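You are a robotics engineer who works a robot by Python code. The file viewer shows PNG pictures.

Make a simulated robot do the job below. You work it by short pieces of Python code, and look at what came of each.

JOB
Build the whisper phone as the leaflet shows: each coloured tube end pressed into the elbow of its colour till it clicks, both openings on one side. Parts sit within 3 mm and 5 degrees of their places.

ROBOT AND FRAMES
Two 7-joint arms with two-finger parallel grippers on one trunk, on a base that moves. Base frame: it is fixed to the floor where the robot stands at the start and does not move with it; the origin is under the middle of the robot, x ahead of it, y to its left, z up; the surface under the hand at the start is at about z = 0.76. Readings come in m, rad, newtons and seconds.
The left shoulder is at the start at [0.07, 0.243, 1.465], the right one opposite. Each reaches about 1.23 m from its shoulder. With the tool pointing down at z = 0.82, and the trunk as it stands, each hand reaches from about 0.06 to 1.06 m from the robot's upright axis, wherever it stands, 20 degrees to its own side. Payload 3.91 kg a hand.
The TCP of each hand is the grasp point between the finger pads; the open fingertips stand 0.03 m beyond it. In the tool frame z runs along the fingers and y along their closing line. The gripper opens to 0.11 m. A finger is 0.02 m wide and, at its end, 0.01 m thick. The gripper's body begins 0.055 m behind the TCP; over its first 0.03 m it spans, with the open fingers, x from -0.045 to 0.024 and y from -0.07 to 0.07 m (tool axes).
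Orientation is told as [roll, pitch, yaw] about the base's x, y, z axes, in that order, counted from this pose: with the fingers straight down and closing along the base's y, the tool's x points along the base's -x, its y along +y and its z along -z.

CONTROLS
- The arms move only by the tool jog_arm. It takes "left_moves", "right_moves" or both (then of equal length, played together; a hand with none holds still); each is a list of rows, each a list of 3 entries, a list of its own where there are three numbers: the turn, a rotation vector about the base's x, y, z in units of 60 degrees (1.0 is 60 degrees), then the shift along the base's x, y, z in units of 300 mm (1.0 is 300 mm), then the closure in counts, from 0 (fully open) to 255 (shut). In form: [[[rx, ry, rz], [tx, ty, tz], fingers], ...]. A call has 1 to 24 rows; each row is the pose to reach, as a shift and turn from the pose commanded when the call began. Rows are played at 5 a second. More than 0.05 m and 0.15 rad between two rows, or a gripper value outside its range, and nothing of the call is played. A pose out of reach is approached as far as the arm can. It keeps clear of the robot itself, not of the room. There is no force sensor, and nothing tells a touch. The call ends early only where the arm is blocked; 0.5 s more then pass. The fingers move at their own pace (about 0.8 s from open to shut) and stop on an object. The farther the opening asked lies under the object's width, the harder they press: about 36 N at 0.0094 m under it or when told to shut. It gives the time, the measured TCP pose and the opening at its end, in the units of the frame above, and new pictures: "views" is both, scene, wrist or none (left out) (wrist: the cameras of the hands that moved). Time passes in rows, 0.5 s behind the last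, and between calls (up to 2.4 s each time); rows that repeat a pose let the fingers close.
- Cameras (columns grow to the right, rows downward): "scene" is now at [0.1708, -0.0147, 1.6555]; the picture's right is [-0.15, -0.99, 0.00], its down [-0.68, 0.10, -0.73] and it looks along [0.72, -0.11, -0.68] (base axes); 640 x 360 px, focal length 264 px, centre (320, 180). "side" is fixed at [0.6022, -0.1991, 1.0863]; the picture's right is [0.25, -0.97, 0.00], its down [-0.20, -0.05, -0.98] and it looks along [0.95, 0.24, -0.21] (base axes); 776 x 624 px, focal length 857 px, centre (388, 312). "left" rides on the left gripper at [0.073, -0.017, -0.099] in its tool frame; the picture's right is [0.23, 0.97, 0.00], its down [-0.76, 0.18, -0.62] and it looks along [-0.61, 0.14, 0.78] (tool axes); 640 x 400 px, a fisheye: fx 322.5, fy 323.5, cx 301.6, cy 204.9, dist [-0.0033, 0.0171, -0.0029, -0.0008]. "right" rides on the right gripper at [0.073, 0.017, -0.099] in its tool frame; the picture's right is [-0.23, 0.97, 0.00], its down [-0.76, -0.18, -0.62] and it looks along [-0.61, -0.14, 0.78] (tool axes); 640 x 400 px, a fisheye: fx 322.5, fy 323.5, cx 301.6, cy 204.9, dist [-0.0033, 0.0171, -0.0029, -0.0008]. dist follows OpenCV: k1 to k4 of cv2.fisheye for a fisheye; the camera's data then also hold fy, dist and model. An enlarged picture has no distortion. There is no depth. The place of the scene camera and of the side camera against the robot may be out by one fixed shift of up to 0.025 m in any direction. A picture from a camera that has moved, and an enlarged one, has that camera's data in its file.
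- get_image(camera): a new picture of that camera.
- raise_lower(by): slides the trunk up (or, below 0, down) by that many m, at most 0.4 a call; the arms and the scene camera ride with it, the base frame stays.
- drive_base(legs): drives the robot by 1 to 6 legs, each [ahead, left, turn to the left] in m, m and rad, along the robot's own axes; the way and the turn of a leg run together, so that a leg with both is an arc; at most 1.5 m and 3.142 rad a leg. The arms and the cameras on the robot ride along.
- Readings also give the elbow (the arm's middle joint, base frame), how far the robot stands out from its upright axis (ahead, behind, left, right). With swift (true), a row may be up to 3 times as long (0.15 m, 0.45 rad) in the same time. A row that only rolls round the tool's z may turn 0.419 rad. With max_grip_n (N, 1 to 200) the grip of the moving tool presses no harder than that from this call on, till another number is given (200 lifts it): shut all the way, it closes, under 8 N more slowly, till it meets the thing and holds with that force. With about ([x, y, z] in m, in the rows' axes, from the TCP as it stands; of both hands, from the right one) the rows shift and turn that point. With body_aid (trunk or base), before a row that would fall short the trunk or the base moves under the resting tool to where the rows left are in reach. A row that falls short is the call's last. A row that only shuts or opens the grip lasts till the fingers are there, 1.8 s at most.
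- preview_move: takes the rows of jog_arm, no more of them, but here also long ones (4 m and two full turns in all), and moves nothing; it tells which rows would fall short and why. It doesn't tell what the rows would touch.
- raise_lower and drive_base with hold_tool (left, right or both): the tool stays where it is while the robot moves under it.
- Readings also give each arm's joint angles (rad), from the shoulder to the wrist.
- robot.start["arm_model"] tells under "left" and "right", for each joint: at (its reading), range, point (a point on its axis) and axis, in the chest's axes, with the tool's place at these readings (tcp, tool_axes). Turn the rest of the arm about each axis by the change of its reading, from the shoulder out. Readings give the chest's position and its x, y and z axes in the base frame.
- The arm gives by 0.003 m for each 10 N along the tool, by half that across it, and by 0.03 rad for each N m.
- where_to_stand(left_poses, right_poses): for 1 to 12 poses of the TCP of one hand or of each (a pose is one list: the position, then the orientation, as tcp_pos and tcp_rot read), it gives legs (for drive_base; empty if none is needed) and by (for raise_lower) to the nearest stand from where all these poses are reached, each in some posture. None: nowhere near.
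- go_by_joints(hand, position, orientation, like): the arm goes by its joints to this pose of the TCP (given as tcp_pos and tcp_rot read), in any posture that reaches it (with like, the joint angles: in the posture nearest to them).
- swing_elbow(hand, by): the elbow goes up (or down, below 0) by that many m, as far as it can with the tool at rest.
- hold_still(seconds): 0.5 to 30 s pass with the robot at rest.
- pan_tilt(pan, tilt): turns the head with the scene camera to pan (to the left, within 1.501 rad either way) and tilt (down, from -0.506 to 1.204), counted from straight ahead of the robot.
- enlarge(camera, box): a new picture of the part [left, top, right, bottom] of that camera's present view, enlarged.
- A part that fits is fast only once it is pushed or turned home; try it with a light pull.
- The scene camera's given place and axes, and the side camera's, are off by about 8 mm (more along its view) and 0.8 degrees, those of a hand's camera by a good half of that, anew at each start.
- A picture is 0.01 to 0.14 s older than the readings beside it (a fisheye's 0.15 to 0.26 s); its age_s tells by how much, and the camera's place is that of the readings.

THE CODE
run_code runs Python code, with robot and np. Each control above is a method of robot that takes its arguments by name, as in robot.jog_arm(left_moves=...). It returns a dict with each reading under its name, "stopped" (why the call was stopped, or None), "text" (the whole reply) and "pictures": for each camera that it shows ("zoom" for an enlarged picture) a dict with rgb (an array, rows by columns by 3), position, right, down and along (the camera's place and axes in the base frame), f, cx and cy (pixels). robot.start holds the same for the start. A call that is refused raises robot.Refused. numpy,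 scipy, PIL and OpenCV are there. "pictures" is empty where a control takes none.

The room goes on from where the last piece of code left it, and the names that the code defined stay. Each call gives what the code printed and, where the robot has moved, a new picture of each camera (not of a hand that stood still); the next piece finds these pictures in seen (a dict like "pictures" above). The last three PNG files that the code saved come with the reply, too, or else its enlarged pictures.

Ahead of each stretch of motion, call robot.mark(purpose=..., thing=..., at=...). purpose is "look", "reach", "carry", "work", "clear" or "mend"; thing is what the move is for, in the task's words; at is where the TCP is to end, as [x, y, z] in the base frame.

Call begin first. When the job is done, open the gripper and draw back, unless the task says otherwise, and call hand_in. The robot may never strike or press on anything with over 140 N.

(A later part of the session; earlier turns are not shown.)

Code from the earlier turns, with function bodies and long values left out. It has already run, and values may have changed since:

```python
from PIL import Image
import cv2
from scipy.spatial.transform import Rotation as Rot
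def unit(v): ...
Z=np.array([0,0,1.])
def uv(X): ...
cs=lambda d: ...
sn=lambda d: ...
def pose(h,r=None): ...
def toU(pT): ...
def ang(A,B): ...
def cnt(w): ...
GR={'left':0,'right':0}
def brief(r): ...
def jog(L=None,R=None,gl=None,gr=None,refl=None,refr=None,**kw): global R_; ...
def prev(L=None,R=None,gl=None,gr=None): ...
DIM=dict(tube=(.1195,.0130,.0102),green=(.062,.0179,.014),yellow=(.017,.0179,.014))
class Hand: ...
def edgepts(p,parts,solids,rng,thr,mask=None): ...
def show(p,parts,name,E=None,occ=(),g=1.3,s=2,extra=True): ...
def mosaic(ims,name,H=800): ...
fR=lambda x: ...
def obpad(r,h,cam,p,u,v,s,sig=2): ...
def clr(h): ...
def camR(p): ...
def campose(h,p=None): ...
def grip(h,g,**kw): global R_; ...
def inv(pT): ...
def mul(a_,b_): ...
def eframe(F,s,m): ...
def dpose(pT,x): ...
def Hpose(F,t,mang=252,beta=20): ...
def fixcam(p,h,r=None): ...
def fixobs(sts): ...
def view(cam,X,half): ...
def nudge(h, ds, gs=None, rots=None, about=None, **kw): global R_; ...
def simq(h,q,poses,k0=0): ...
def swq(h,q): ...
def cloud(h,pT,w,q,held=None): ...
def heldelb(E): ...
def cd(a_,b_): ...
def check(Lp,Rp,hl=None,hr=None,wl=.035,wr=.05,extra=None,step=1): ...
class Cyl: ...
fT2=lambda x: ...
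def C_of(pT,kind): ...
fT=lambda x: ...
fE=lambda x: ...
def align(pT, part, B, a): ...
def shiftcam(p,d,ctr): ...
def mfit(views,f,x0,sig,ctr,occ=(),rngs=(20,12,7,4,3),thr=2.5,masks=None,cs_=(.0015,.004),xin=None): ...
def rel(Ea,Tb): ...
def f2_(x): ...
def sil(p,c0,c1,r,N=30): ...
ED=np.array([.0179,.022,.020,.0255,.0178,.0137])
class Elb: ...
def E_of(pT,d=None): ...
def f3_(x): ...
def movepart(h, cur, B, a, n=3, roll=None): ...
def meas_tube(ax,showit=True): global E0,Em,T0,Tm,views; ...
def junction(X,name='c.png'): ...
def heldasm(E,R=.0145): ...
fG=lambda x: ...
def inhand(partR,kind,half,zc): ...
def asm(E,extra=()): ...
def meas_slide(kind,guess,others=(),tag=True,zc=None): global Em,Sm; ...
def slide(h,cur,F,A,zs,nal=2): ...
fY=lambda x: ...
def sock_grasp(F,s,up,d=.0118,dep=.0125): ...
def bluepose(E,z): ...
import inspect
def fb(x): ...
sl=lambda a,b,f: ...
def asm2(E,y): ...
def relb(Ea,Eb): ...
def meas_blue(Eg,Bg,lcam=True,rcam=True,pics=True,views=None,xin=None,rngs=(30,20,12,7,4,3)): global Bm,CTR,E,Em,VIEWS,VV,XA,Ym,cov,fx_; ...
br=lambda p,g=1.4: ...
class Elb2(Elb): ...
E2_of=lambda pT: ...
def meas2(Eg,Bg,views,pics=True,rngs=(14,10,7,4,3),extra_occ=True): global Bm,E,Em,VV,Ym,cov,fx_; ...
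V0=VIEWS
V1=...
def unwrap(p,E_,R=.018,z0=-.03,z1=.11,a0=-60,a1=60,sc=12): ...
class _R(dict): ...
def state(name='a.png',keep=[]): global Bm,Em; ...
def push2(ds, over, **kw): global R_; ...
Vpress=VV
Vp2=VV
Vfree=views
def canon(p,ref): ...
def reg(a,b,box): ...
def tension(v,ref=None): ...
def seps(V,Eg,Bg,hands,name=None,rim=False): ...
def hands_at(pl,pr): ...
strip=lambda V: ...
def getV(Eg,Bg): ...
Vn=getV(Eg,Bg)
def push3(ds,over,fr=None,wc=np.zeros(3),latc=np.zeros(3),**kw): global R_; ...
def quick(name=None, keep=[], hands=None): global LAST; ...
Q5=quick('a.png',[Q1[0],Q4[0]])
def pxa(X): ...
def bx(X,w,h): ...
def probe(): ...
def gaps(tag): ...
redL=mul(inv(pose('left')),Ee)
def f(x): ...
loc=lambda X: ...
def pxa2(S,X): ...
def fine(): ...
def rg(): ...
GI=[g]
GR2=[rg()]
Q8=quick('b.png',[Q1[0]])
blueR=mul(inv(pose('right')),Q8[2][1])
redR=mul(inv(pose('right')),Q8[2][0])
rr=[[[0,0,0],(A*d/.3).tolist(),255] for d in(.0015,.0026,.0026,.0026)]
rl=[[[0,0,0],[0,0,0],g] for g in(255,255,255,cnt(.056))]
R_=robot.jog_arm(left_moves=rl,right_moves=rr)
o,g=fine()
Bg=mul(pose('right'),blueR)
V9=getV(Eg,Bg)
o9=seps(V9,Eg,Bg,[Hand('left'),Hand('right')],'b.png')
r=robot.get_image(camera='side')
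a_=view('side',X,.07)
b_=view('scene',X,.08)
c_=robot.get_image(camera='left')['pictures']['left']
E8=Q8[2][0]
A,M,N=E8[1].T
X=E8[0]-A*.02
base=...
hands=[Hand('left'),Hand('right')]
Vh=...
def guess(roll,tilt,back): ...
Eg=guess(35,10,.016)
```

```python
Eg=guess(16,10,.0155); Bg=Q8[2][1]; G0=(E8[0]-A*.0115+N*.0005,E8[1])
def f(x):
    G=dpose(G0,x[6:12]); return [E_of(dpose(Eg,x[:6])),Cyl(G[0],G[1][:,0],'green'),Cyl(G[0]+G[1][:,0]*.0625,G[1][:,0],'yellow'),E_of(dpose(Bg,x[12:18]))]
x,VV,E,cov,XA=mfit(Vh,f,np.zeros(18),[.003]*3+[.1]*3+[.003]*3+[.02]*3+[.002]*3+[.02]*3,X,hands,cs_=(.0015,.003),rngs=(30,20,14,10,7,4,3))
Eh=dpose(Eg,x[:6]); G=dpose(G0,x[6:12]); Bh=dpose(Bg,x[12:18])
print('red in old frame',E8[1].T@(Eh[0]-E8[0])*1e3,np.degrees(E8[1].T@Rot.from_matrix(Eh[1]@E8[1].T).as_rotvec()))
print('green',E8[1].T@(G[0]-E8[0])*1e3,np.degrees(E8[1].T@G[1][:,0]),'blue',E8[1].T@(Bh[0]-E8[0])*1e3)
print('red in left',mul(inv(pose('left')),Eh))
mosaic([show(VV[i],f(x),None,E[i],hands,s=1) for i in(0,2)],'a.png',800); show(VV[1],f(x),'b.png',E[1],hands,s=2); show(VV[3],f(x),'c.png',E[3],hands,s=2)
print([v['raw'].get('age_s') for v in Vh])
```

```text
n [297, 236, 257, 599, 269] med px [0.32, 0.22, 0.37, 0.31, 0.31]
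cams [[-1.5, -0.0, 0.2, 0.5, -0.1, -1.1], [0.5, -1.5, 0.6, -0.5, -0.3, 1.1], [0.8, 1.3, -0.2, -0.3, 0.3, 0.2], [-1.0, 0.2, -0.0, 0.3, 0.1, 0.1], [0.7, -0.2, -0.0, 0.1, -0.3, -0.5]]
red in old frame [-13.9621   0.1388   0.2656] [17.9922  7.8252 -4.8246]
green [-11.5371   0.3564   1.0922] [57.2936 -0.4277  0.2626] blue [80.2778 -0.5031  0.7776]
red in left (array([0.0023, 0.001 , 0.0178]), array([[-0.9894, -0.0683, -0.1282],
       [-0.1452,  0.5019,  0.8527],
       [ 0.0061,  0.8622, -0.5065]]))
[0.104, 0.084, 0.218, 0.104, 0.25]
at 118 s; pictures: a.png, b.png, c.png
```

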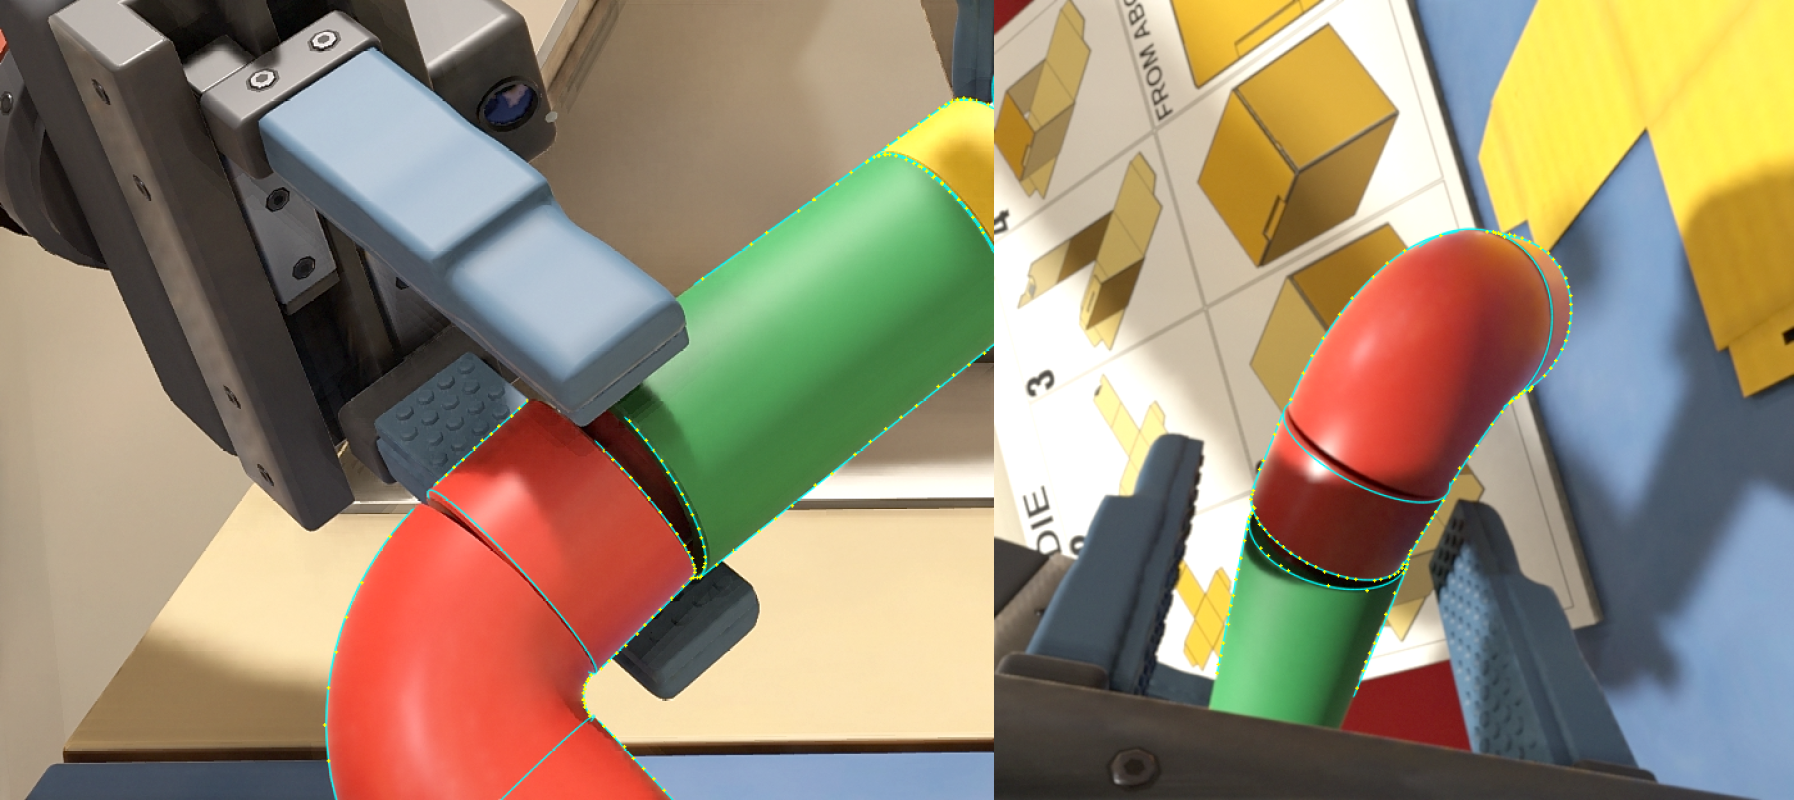

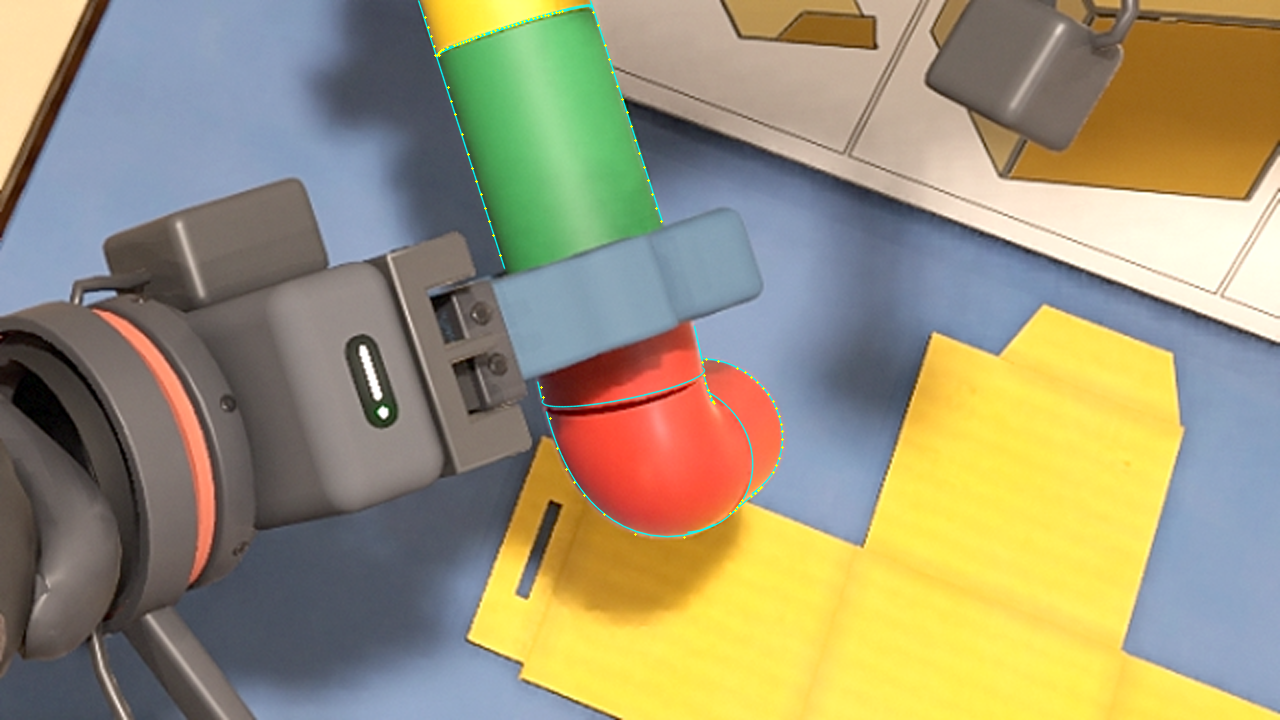

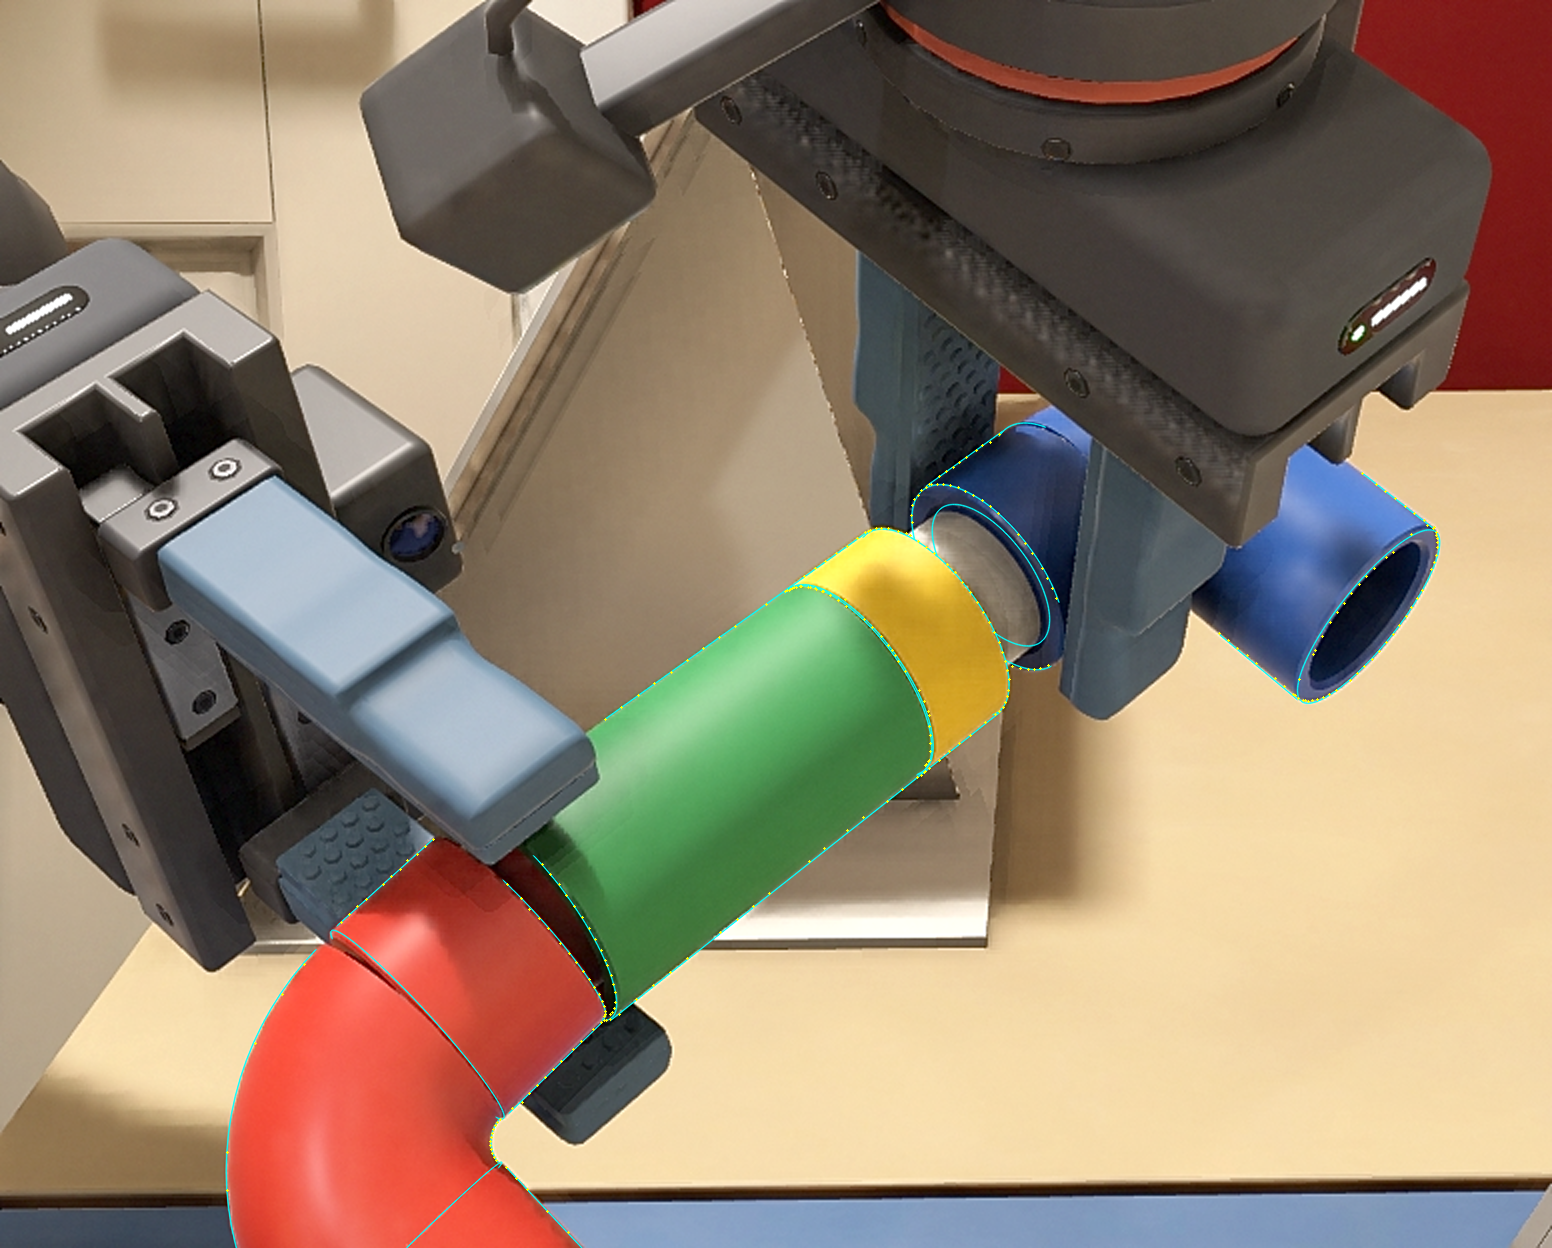

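```python
Rin=np.c_[[-1,0,0],[0,sn(12.6),cs(12.6)],np.cross([-1,0,0],[0,sn(12.6),cs(12.6)])]
want=(np.array([-.0133,0,.0185]),Rin); Lt=mul(Eh,inv(want)); L0=pose('left'); print(Lt[0]-L0[0],np.degrees(ang(L0[1],Lt[1])))
w=Rot.from_matrix(Lt[1]@L0[1].T).as_rotvec(); c0=L0[0]+L0[1][:,2]*.0185; c1=Lt[0]+Lt[1][:,2]*.0185
def lp(f_): T=Rot.from_rotvec(w*f_).as_matrix()@L0[1]; return c0+(c1-c0)*f_-T[:,2]*.0185,T
def elbpts(Eb):
    s,m,n=Eb[1].T; R,Rb,l1,l2=.0181,.0224,.0197,.0259; C=Eb[0]-s*l1+m*Rb; P=[]; an=np.linspace(0,2*np.pi,48,endpoint=False)
    ring=lambda c,a_,b_:c+R*(np.outer(np.cos(an),a_)+np.outer(np.sin(an),b_))
    for z in np.linspace(0,l1,11): P.append(ring(Eb[0]-s*z,m,n))
    for t in np.linspace(0,np.pi/2,25): rad=-m*np.cos(t)-s*np.sin(t); P.append(ring(C+Rb*rad,rad,n))
    for z in np.linspace(0,l2,14): P.append(ring(C-s*Rb+m*z,s,n))
    return np.vstack(P)
def cylpts(B,T,L,R=.0181):
    an=np.linspace(0,2*np.pi,48,endpoint=False); return np.vstack([B+T[:,0]*z+R*(np.outer(np.cos(an),T[:,1])+np.outer(np.sin(an),T[:,2])) for z in np.linspace(0,L,25)])
def fclear(pT,wd,P):
    q=(P-pT[0])@pT[1]; out=[]
    for sg in(1,-1):
        d=np.abs(q-np.array([0,sg*(wd/2+.007),-.0125]))-np.array([.0102,.007,.0425]); out.append(float((np.linalg.norm(np.maximum(d,0),axis=1)+np.minimum(d.max(1),0)).min()*1e3))
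    return np.round(out,1)
PR=elbpts(Eh); PG=cylpts(G[0],G[1],.0628)
for f_ in(0,.25,.5,.75,1): print(f_,fclear(lp(f_),.056,PR),fclear(lp(f_),.056,PG))
for wd in(.045,.04,.037): print(wd,fclear(Lt,wd,PR),fclear(Lt,wd,PG))
pl_=[lp(f_) for f_ in(.3,.68,.93,1,1)]
check([toU(x) for x in pl_],None,wl=.056,wr=.035); prev(L=pl_)
```

```text
[-0.014   0.0077 -0.0035] 19.697789091730346
0 [ 7.5 11.1] [ 7.9 11.8]
0.25 [ 8.2 10.4] [ 8.2 11.3]
0.5 [8.7 9.9] [ 8.7 11. ]
0.75 [9.3 9.8] [ 9.  11.5]
1 [9.8 9.9] [ 9.4 13.8]
0.045 [4.3 4.4] [4.4 9.8]
0.04 [1.8 1.9] [2.8 8.5]
0.037 [0.3 0.4] [2.5 7.9]
0 [ 0.914 -0.251  0.896] [ 0.962 -0.339  0.94 ] LR 52 Lroom 89 Rroom 91 sw 20 113 mg 0.58 0.37 q6L -0.50 
1 [ 0.91  -0.247  0.894] [ 0.962 -0.339  0.94 ] LR 56 Lroom 88 Rroom 91 sw 14 113 mg 0.54 0.37 q6L -0.64 
2 [ 0.907 -0.244  0.894] [ 0.962 -0.339  0.94 ] LR 55 Lroom 87 Rroom 91 sw 10 113 mg 0.51 0.37 q6L -0.72 
3 [ 0.906 -0.243  0.893] [ 0.962 -0.339  0.94 ] LR 53 Lroom 87 Rroom 91 sw 10 113 mg 0.51 0.37 q6L -0.74 
4 [ 0.906 -0.243  0.893] [ 0.962 -0.339  0.94 ] LR 53 Lroom 87 Rroom 91 sw 10 113 mg 0.51 0.37 q6L -0.74 
every row is in reach
at 118 s; pictures: scene, side
```

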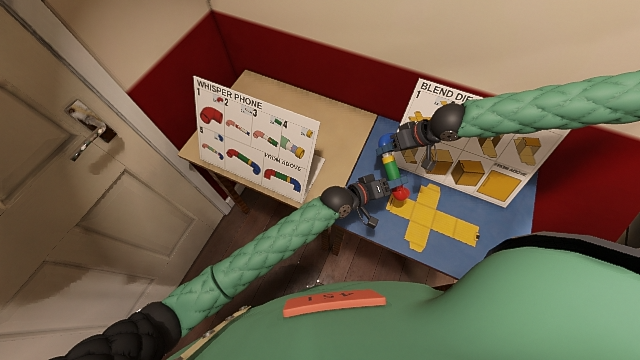

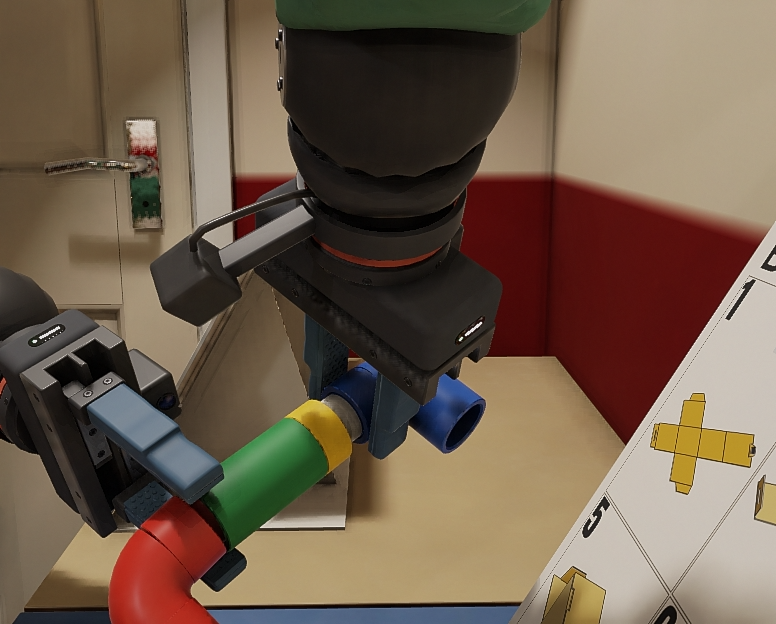

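```python
want=(np.array([-.0136,.0008,.0185]),Rin); Lt=mul(Eh,inv(want)); w=Rot.from_matrix(Lt[1]@L0[1].T).as_rotvec(); c1=Lt[0]+Lt[1][:,2]*.0185
pl_=[lp(f_) for f_ in(.3,.68,.93,1,1)]; g0=GR['left']
robot.mark(purpose='mend',thing='red elbow that slid down the tube',at=[float(x) for x in Lt[0]])
r=jog(L=pl_,gl=[g0]*4+[255],max_grip_n=10)
```

```text
left err mm [0.4883 0.4997 0.4451] deg [-0.33 -0.19  0.11]
t 121.4 stopped None
left uvz [ 0.9055 -0.2428  0.8941] rot [-0.951, -0.514, -0.607] w 0.0349 q [0.065, 0.119, -1.107, 1.862, 0.269, -0.745, 0.784] elb [1.172  0.363  0.9251]
right uvz [ 0.9617 -0.3394  0.94  ] rot [0.488, -0.359, -0.58] w 0.0347 q [1.079, 1.379, -1.885, 2.171, 0.96, -0.405, 0.899] elb [ 0.446  -0.3823  1.3881]
at 121 s; pictures: scene, left, side
```

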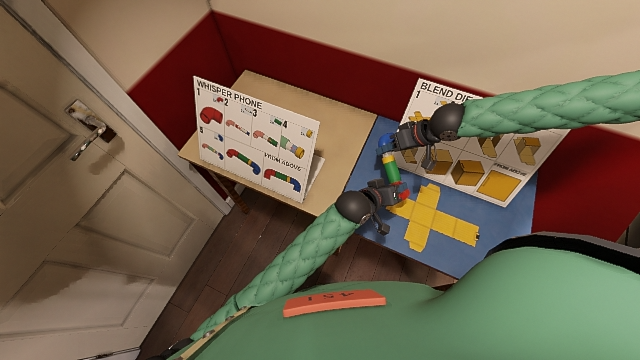

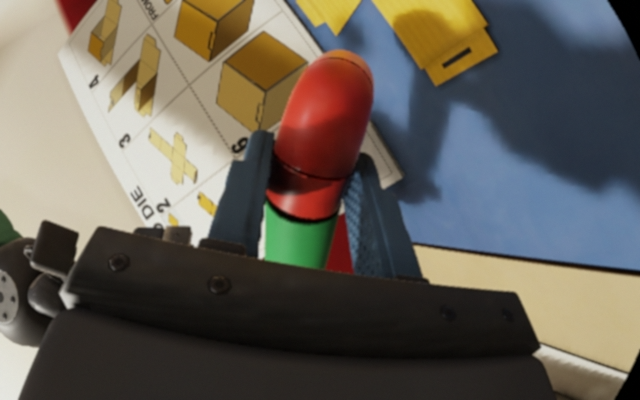

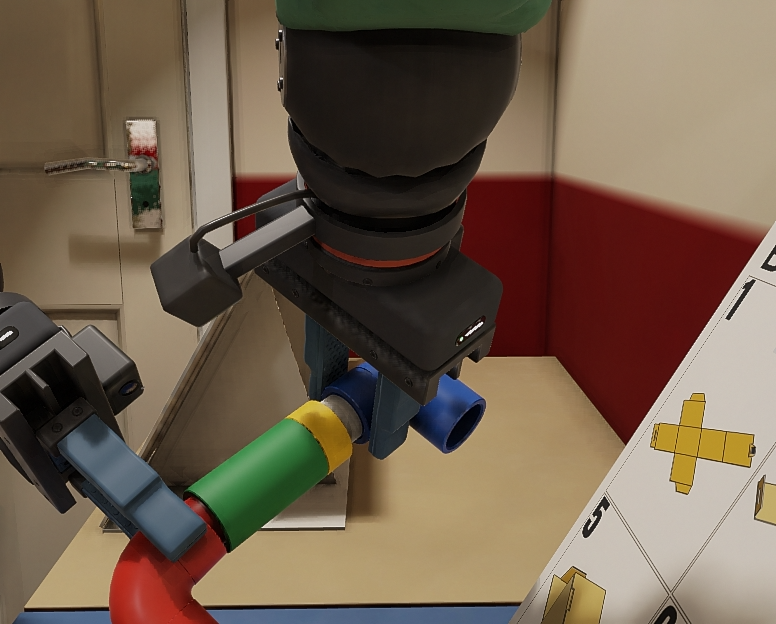

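```python
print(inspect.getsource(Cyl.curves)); print(DIM, ED)
hands=[Hand('left'),Hand('right')]
Vc=[view('side',X-A*.01,.07),view('scene',X+A*.04,.115),view('left',X-A*.02,.065),view('side',E8[0]+A*.04,.115),view('right',Bh[0]-A*.02,.06)]
Eg=Eh; G0=G; Bg=Bh
def f(x):
    G=dpose(G0,x[6:12]); return [E_of(dpose(Eg,x[:6])),Cyl(G[0],G[1][:,0],'green'),Cyl(G[0]+G[1][:,0]*.0625,G[1][:,0],'yellow'),E_of(dpose(Bg,x[12:18]))]
x,VV,E,cov,XA=mfit(Vc,f,np.zeros(18),[.002]*3+[.04]*3+[.002]*3+[.02]*3+[.002]*3+[.02]*3,X,hands,cs_=(.0015,.003),rngs=(20,14,10,7,4,3))
Ec=dpose(Eg,x[:6]); Gc=dpose(G0,x[6:12]); Bc=dpose(Bg,x[12:18])
print('red in old frame',E8[1].T@(Ec[0]-E8[0])*1e3,np.degrees(E8[1].T@Rot.from_matrix(Ec[1]@E8[1].T).as_rotvec()))
print('green',E8[1].T@(Gc[0]-E8[0])*1e3,np.degrees(E8[1].T@Gc[1][:,0]),'blue',E8[1].T@(Bc[0]-E8[0])*1e3,np.degrees(E8[1].T@-Bc[1][:,0]))
print('red in left',mul(inv(pose('left')),Ec))
pa=view('side',Bc[0],.02); pc=view('right',Bc[0],.022); Image.fromarray(np.hstack([br(pa,1.5),cv2.resize(br(pc,1.5),(624,624))])).save('a.png')
# the red elbow and the sleeve as the left camera saw them, in the tool's frame
def toolview(v,pT):
    # resample into one fixed view that rides with the hand
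    q=dict(v); q['position']=pT[1].T@(v['position']-pT[0]); 
    for k in('right','down','along'): q[k]=pT[1].T@v[k]
    return {'raw':q}
print(Vfree[2]['raw'].keys())
mosaic([br(Vfree[2],1.1),br(V0[4],1.1),br(Q8[1][4],1.1)],'b.png',640)
```

```text
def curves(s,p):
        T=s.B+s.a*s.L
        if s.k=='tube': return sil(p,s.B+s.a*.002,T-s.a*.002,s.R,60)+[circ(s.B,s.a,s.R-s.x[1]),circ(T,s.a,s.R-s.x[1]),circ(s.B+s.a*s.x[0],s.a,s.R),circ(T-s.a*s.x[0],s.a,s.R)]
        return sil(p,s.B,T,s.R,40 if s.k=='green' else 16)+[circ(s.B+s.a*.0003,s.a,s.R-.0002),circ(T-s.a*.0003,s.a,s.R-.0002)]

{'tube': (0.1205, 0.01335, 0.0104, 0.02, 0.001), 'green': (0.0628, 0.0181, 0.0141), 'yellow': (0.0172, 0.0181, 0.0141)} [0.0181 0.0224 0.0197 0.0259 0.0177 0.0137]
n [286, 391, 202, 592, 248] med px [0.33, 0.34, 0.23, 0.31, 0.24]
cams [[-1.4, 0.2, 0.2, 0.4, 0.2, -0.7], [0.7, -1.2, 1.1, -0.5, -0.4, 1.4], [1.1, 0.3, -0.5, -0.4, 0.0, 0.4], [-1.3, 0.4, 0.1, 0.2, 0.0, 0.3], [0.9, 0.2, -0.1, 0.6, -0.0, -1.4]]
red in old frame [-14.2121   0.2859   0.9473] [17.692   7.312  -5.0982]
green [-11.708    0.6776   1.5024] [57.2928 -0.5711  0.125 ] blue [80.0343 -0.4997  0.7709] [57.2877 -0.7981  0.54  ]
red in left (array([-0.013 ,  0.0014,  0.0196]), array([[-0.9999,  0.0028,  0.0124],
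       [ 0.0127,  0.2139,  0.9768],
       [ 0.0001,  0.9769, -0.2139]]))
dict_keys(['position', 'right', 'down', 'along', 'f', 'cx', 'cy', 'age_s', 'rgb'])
at 121 s; pictures: a.png, b.png
```

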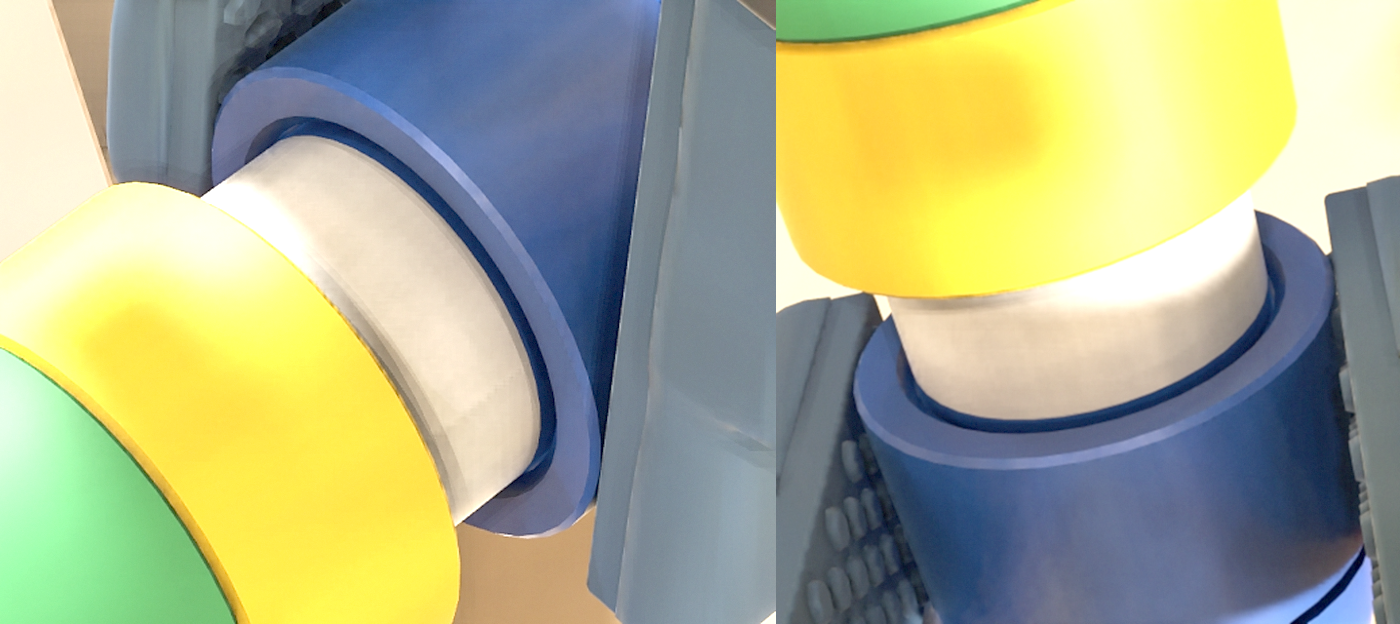

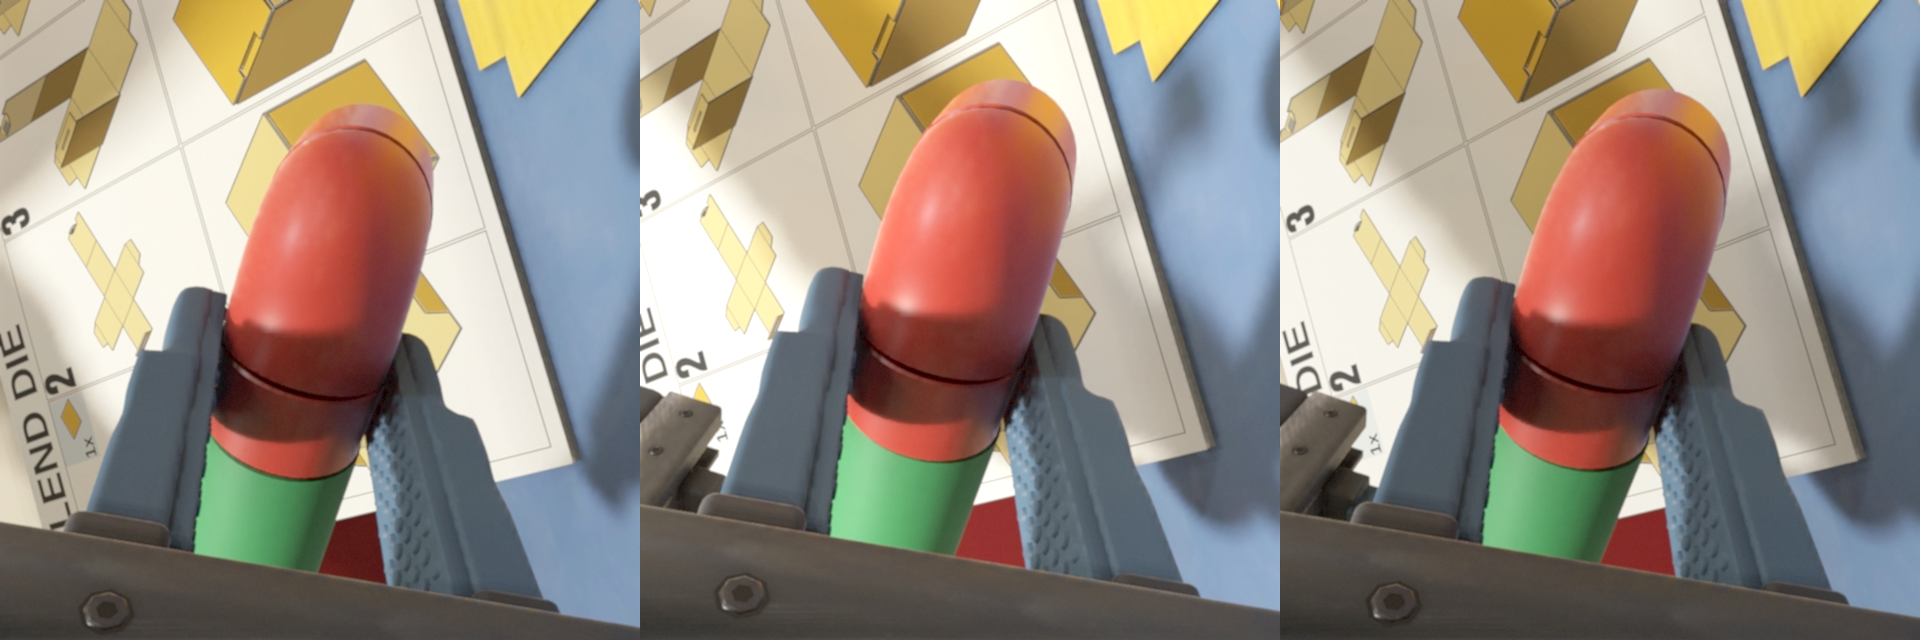

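```python
def tolocal(v):
    # zoom -> full fisheye-free view: use the zoom's axes against the hand camera's own axes of that moment
    return v['raw']
refv=Q8[1][4]; gR=cv2.cvtColor(br(refv,1.1),cv2.COLOR_RGB2GRAY).astype(np.float32)
mask=np.zeros(gR.shape,np.uint8)
cv2.fillPoly(mask,[np.array([[5,530],[630,632],[5,632]]),np.array([[185,290],[225,292],[195,520],[90,500],[150,350]]),np.array([[420,345],[460,405],[530,590],[400,565],[385,430]])],255)
def lign(v):
    g=cv2.cvtColor(br(v,1.1),cv2.COLOR_RGB2GRAY).astype(np.float32)
    # rotation and scale of the zoom only: three turns and the focal ratio are known but for two angles
    a_,b_=v['raw'],refv['raw']; Ka=np.array([[a_['f'],0,a_['cx']-.5],[0,a_['f'],a_['cy']-.5],[0,0,1]]); Kb=np.array([[b_['f'],0,b_['cx']-.5],[0,b_['f'],b_['cy']-.5],[0,0,1]])
    hp=lambda i:cv2.GaussianBlur(i,(0,0),1.2)-cv2.GaussianBlur(i,(0,0),6)
    A_,B_=hp(g),hp(gR); m_=cv2.dilate(mask,np.ones((9,9),np.uint8))>0
    def Hm(w): return Ka@Rot.from_rotvec(w).as_matrix()@np.linalg.inv(Kb)
    def cost(w): x=cv2.warpPerspective(A_,Hm(w),(640,640),flags=cv2.INTER_LINEAR|cv2.WARP_INVERSE_MAP)[m_]; y=B_[m_]; return -(x@y)/np.sqrt((x@x)*(y@y))
    best=min(((cost([p_,q_,0]),p_,q_) for p_ in np.arange(-.04,.041,.004) for q_ in np.arange(-.04,.041,.004)))
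    from scipy.optimize import minimize
    o=minimize(cost,[best[1],best[2],0],method='Nelder-Mead',options=dict(xatol=1e-5,fatol=1e-6,initial_simplex=np.array([best[1],best[2],0])+np.vstack([np.zeros(3),np.eye(3)*.002])))
    return cv2.warpPerspective(br(v,1.1),Hm(o.x),(640,640),flags=cv2.INTER_CUBIC|cv2.WARP_INVERSE_MAP),o.fun
RI=br(refv,1.1); outs=[]
def edges(im):
    r_=im.astype(float); red=(r_[...,0]-r_[...,1]>55)&(r_[...,0]-r_[...,2]>45)&(r_[...,1]<r_[...,2]+45); grn=(r_[...,1]-r_[...,0]>25)&(r_[...,1]-r_[...,2]>15)
    row=lambda m_,y:(lambda x:(x.min(),x.max()) if len(x) else None)(np.where(m_[y-2:y+3].all(0))[0])
    return [row(red,y) for y in(180,220,260,300)],[row(grn,y) for y in(490,520,550)]
for k,v in dict(free=Vfree[2],push16=V0[4],pullmid=V1[4],push40=Vpress[4],ref=Vp2[4],o6=Vn[4],q5=Q5[1][4],q8=Q8[1][4],now=Vc[2]).items():
    im,c=lign(v); outs.append(im); e=edges(im); print(k.ljust(8),round(c,2),[(int(a),int(b)) for a,b in e[0]],[(int(a),int(b)) for a,b in e[1]],reg(RI,im,(300,100,440,200)),reg(RI,im,(250,350,380,400)))
Image.fromarray(np.hstack([outs[0],outs[7],np.dstack([cv2.cvtColor(outs[0],cv2.COLOR_RGB2GRAY)]+[cv2.cvtColor(outs[7],cv2.COLOR_RGB2GRAY)]*2)])).save('a.png')
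```

```text
free     -0.88 [(277, 433), (260, 430), (248, 414), (236, 395)] [(208, 342), (202, 335), (246, 324)] (np.float64(-4.04), np.float64(0.92), 0.9) (np.float64(0.98), np.float64(-1.95), 0.95)
push16   -0.94 [(275, 437), (258, 431), (246, 419), (234, 401)] [(207, 345), (201, 336), (241, 326)] (np.float64(-3.62), np.float64(0.79), 0.99) (np.float64(-1.64), np.float64(0.87), 0.97)
pullmid  -0.95 [(275, 435), (258, 430), (245, 415), (234, 401)] [(208, 344), (202, 337), (240, 326)] (np.float64(-3.79), np.float64(0.99), 0.99) (np.float64(-1.9), np.float64(0.99), 0.96)
push40   -0.93 [(274, 436), (258, 430), (246, 418), (234, 400)] [(207, 345), (202, 335), (243, 323)] (np.float64(-3.49), np.float64(1.16), 0.99) (np.float64(-1.52), np.float64(0.78), 0.96)
ref      -0.96 [(275, 436), (258, 431), (246, 414), (234, 401)] [(208, 347), (202, 335), (245, 326)] (np.float64(-2.74), np.float64(0.56), 0.99) (np.float64(-2.23), np.float64(0.27), 0.96)
o6       -0.91 [(275, 436), (258, 431), (246, 417), (234, 397)] [(208, 344), (202, 337), (247, 327)] (np.float64(-3.14), np.float64(0.31), 0.98) (np.float64(-0.19), np.float64(0.89), 0.96)
q5       -0.98 [(277, 438), (260, 431), (247, 415), (234, 398)] [(208, 342), (202, 331), (247, 319)] (np.float64(0.12), np.float64(-0.29), 1.0) (np.float64(0.31), np.float64(-0.14), 0.98)
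q8       -1.0 [(277, 437), (259, 432), (247, 411), (235, 397)] [(208, 336), (203, 331), (245, 319)] (np.float64(-0.0), np.float64(-0.0), 1.0) (np.float64(0.0), np.float64(-0.0), 1.0)
now      -0.54 [(278, 438), (262, 432), (249, 419), (240, 406)] [(216, 351), (215, 345), (232, 337)] (np.float64(-187.48), np.float64(-44.03), 0.77) (np.float64(7.14), np.float64(-9.1), 0.89)
at 121 s; pictures: a.png
```

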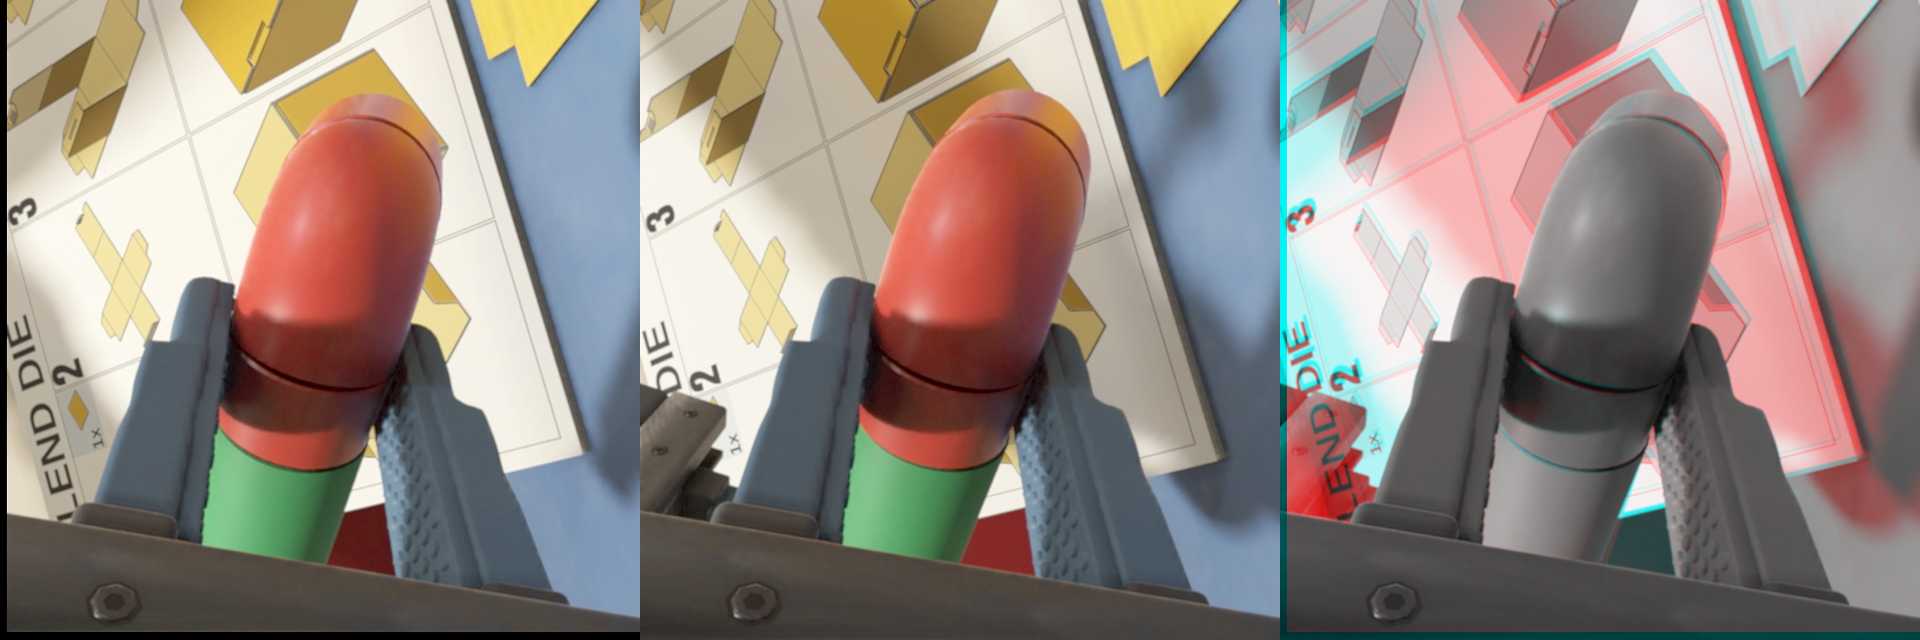

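```python
import inspect
print(pose('left'));print(pose('right'))
print(Ec,Bc,Gc,E8)
from PIL import Image
ims=[robot.get_image(camera=c)['pictures'][c]['rgb'] for c in ['scene','side','left','right']]
for c,im in zip(['side','left','right'],ims[1:]):
    Image.fromarray(im).save(f'now_{c}.png')
```

```text
(array([ 0.9374, -0.0133,  0.8941]), array([[-0.7152,  0.6601, -0.2297],
       [ 0.4967,  0.2488, -0.8315],
       [-0.4917, -0.7088, -0.5058]]))
(array([ 1.0156, -0.0931,  0.94  ]), array([[-0.7831,  0.3463,  0.5165],
       [ 0.5131,  0.8291,  0.2221],
       [-0.3513,  0.439 , -0.827 ]]))
(array([ 0.9431, -0.0357,  0.8896]), array([[ 0.7235, -0.0853,  0.685 ],
       [-0.4936, -0.7576,  0.427 ],
       [ 0.4826, -0.6471, -0.5903]])) (array([ 1.017 , -0.0842,  0.9223]), array([[-0.7917, -0.3405, -0.5073],
       [ 0.5071, -0.8292, -0.2349],
       [-0.3407, -0.4433,  0.8291]])) (array([ 0.9452, -0.0371,  0.8898]), array([[ 0.7866, -0.3332,  0.5198],
       [-0.5122, -0.8223,  0.248 ],
       [ 0.3448, -0.4613, -0.8175]])) (array([ 0.9538, -0.0431,  0.8953]), array([[ 0.7821, -0.3411,  0.5215],
       [-0.5209, -0.8171,  0.2468],
       [ 0.3419, -0.4647, -0.8168]]))
at 121 s; pictures: now_side.png, now_left.png, now_right.png
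```

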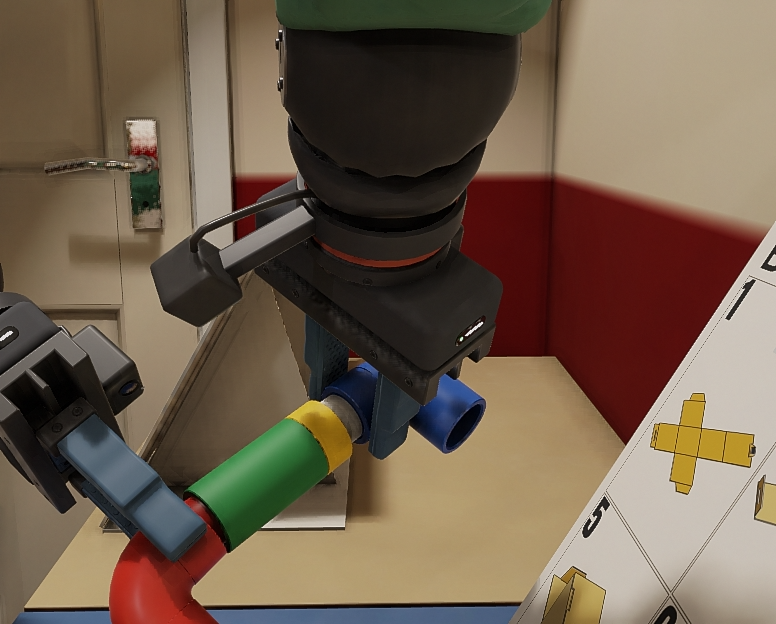

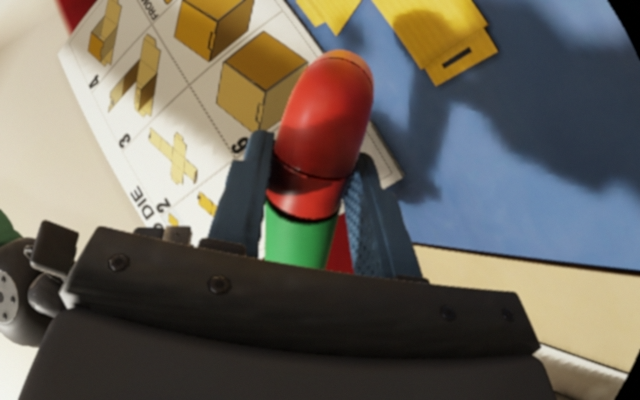

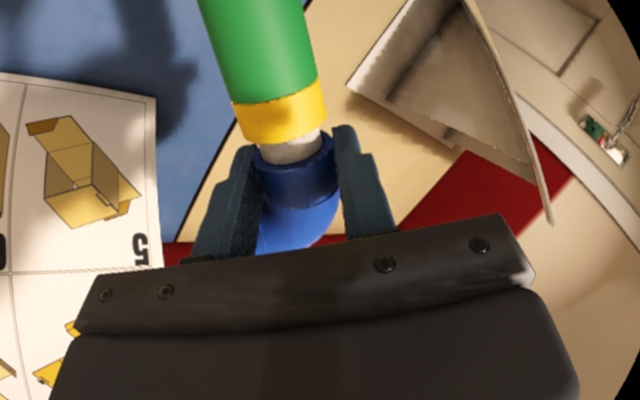

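```python
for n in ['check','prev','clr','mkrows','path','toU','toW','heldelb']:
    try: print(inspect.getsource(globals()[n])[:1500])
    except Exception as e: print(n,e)
redL0=redL; redL=mul(inv(pose('left')),Ec); blueR=mul(inv(pose('right')),Bc)
A0,M0,N0=E8[1].T
At=unit(A0-0.007*M0); Mt=unit(Bc[1][:,1]-At*(Bc[1][:,1]@At))
Et=eframe(Bc[0]-At*.0807,At,Mt)
print('Et in E8',E8[1].T@(Et[0]-E8[0])*1e3)
def redat(s,f=1.):
    # red frame: s mm short of home, fraction f of the way from Ec's attitude to the aligned one
    w=Rot.from_matrix(Et[1]@Ec[1].T).as_rotvec(); T=Rot.from_rotvec(w*f).as_matrix()@Ec[1]
    piv0=Ec[0]-Ec[1][:,0]*.003; d0=Et[1].T@(piv0-Et[0])
    piv=Et[0]+Et[1]@np.array([-s*1e-3-.003,d0[1]*(1-f),d0[2]*(1-f)])
    return piv+T[:,0]*.003,T
print('pivot',Et[1].T@(Ec[0]-Ec[1][:,0]*.003-Et[0])*1e3)
seq=[(13.5,.15),(13.3,.35),(13,.55),(12.3,.75),(11,.92),(9,1),(6.5,1),(4.5,1),(3.5,1),(3.5,1),(3.5,1)]
LP=[mul(redat(*a_),inv(redL)) for a_ in seq]
for p,T in LP[-1:]: print(uv(p),uv(T[:,2]),uv(T[:,1]))
prev(L=LP)
```

```text
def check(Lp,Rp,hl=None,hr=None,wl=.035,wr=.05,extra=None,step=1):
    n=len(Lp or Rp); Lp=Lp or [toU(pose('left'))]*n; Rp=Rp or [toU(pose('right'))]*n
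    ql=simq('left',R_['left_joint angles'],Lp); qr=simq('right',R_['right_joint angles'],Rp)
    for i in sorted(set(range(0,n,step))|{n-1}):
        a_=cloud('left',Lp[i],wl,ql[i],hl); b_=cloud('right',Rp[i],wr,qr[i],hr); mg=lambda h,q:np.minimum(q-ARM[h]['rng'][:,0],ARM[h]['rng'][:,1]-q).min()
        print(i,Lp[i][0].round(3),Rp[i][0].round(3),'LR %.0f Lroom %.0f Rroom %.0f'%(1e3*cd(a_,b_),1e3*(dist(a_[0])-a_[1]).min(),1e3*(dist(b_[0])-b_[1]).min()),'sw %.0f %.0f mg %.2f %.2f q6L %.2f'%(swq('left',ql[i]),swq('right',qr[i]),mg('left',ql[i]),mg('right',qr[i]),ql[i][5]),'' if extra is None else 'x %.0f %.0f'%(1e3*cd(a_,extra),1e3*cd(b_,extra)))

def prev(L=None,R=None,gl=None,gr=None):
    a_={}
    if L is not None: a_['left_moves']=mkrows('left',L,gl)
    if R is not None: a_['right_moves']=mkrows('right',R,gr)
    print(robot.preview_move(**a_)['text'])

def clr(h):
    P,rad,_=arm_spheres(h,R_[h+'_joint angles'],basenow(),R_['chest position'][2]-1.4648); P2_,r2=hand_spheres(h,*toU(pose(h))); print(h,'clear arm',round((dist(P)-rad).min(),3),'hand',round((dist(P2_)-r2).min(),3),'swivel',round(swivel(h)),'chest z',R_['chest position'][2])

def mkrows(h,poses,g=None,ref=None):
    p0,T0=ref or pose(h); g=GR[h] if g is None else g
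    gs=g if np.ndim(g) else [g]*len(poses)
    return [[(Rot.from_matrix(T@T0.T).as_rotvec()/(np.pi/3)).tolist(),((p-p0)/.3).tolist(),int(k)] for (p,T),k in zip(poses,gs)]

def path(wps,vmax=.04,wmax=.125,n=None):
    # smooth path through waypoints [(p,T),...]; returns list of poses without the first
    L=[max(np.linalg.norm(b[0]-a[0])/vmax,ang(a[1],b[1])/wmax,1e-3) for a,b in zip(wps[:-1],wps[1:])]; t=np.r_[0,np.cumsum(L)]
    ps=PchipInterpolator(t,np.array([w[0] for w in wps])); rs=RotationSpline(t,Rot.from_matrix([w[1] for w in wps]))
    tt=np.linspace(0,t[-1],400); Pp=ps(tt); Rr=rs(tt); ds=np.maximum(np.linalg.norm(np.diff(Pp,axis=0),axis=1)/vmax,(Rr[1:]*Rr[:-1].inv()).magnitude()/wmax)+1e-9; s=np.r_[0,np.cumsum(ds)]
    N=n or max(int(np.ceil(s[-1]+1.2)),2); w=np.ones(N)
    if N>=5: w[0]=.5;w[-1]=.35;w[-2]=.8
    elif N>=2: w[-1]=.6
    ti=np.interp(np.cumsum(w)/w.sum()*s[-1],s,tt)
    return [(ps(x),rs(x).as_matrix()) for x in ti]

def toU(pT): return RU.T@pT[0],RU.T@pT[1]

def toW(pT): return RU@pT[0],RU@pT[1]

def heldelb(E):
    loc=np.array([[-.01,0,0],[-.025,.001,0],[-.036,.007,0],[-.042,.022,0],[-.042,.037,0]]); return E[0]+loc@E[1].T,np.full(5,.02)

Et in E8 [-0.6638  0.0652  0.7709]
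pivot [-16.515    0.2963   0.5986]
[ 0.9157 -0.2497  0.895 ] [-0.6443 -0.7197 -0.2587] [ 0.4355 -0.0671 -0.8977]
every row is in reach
at 121 s; pictures: scene, side
```

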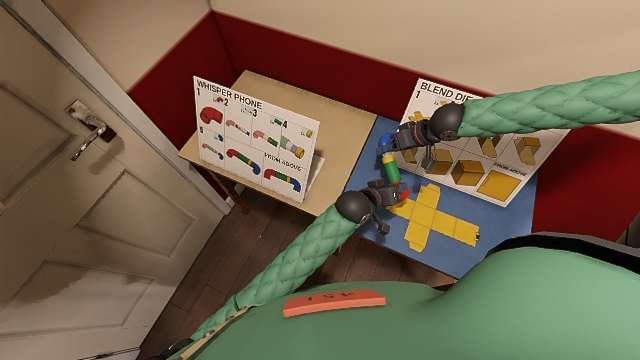

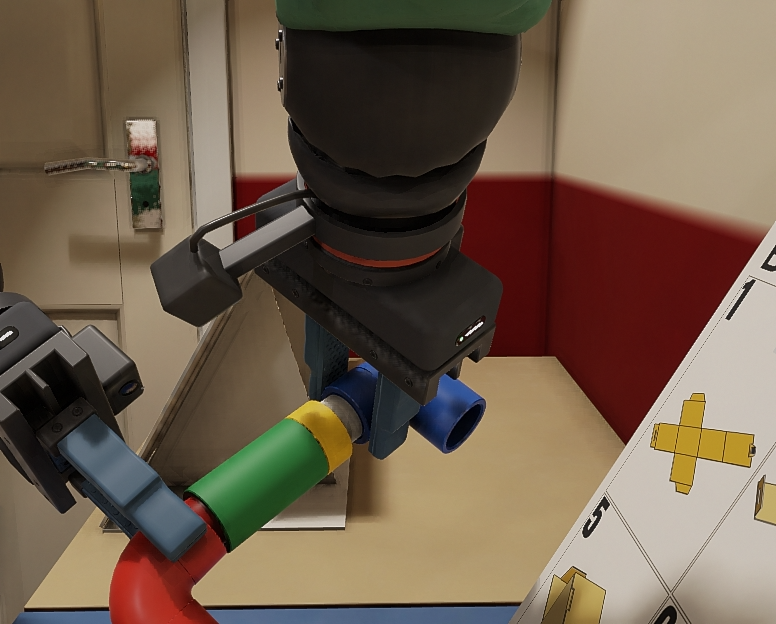

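```python
check([toU(x) for x in LP],None,wl=.035,wr=.035,step=2)
print(uv(pose('left')[1][:,2]),uv(Et[1][:,0]),uv(Et[1][:,1]))
```

```text
0 [ 0.906 -0.243  0.894] [ 0.962 -0.339  0.94 ] LR 58 Lroom 95 Rroom 91 sw 12 113 mg 0.53 0.37 q6L -0.69 
2 [ 0.908 -0.243  0.893] [ 0.962 -0.339  0.94 ] LR 60 Lroom 94 Rroom 91 sw 18 113 mg 0.57 0.37 q6L -0.55 
4 [ 0.911 -0.244  0.893] [ 0.962 -0.339  0.94 ] LR 61 Lroom 89 Rroom 91 sw 26 113 mg 0.61 0.37 q6L -0.40 
6 [ 0.914 -0.248  0.894] [ 0.962 -0.339  0.94 ] LR 58 Lroom 89 Rroom 91 sw 29 113 mg 0.62 0.37 q6L -0.36 
8 [ 0.916 -0.25   0.895] [ 0.962 -0.339  0.94 ] LR 56 Lroom 90 Rroom 91 sw 29 113 mg 0.62 0.37 q6L -0.36 
10 [ 0.916 -0.25   0.895] [ 0.962 -0.339  0.94 ] LR 56 Lroom 90 Rroom 91 sw 29 113 mg 0.62 0.37 q6L -0.36 
[-0.4267 -0.7497 -0.5058] [ 0.6342 -0.6919  0.3452] [-0.538  -0.7155 -0.4457]
at 121 s; pictures: none, as the robot has not moved
```

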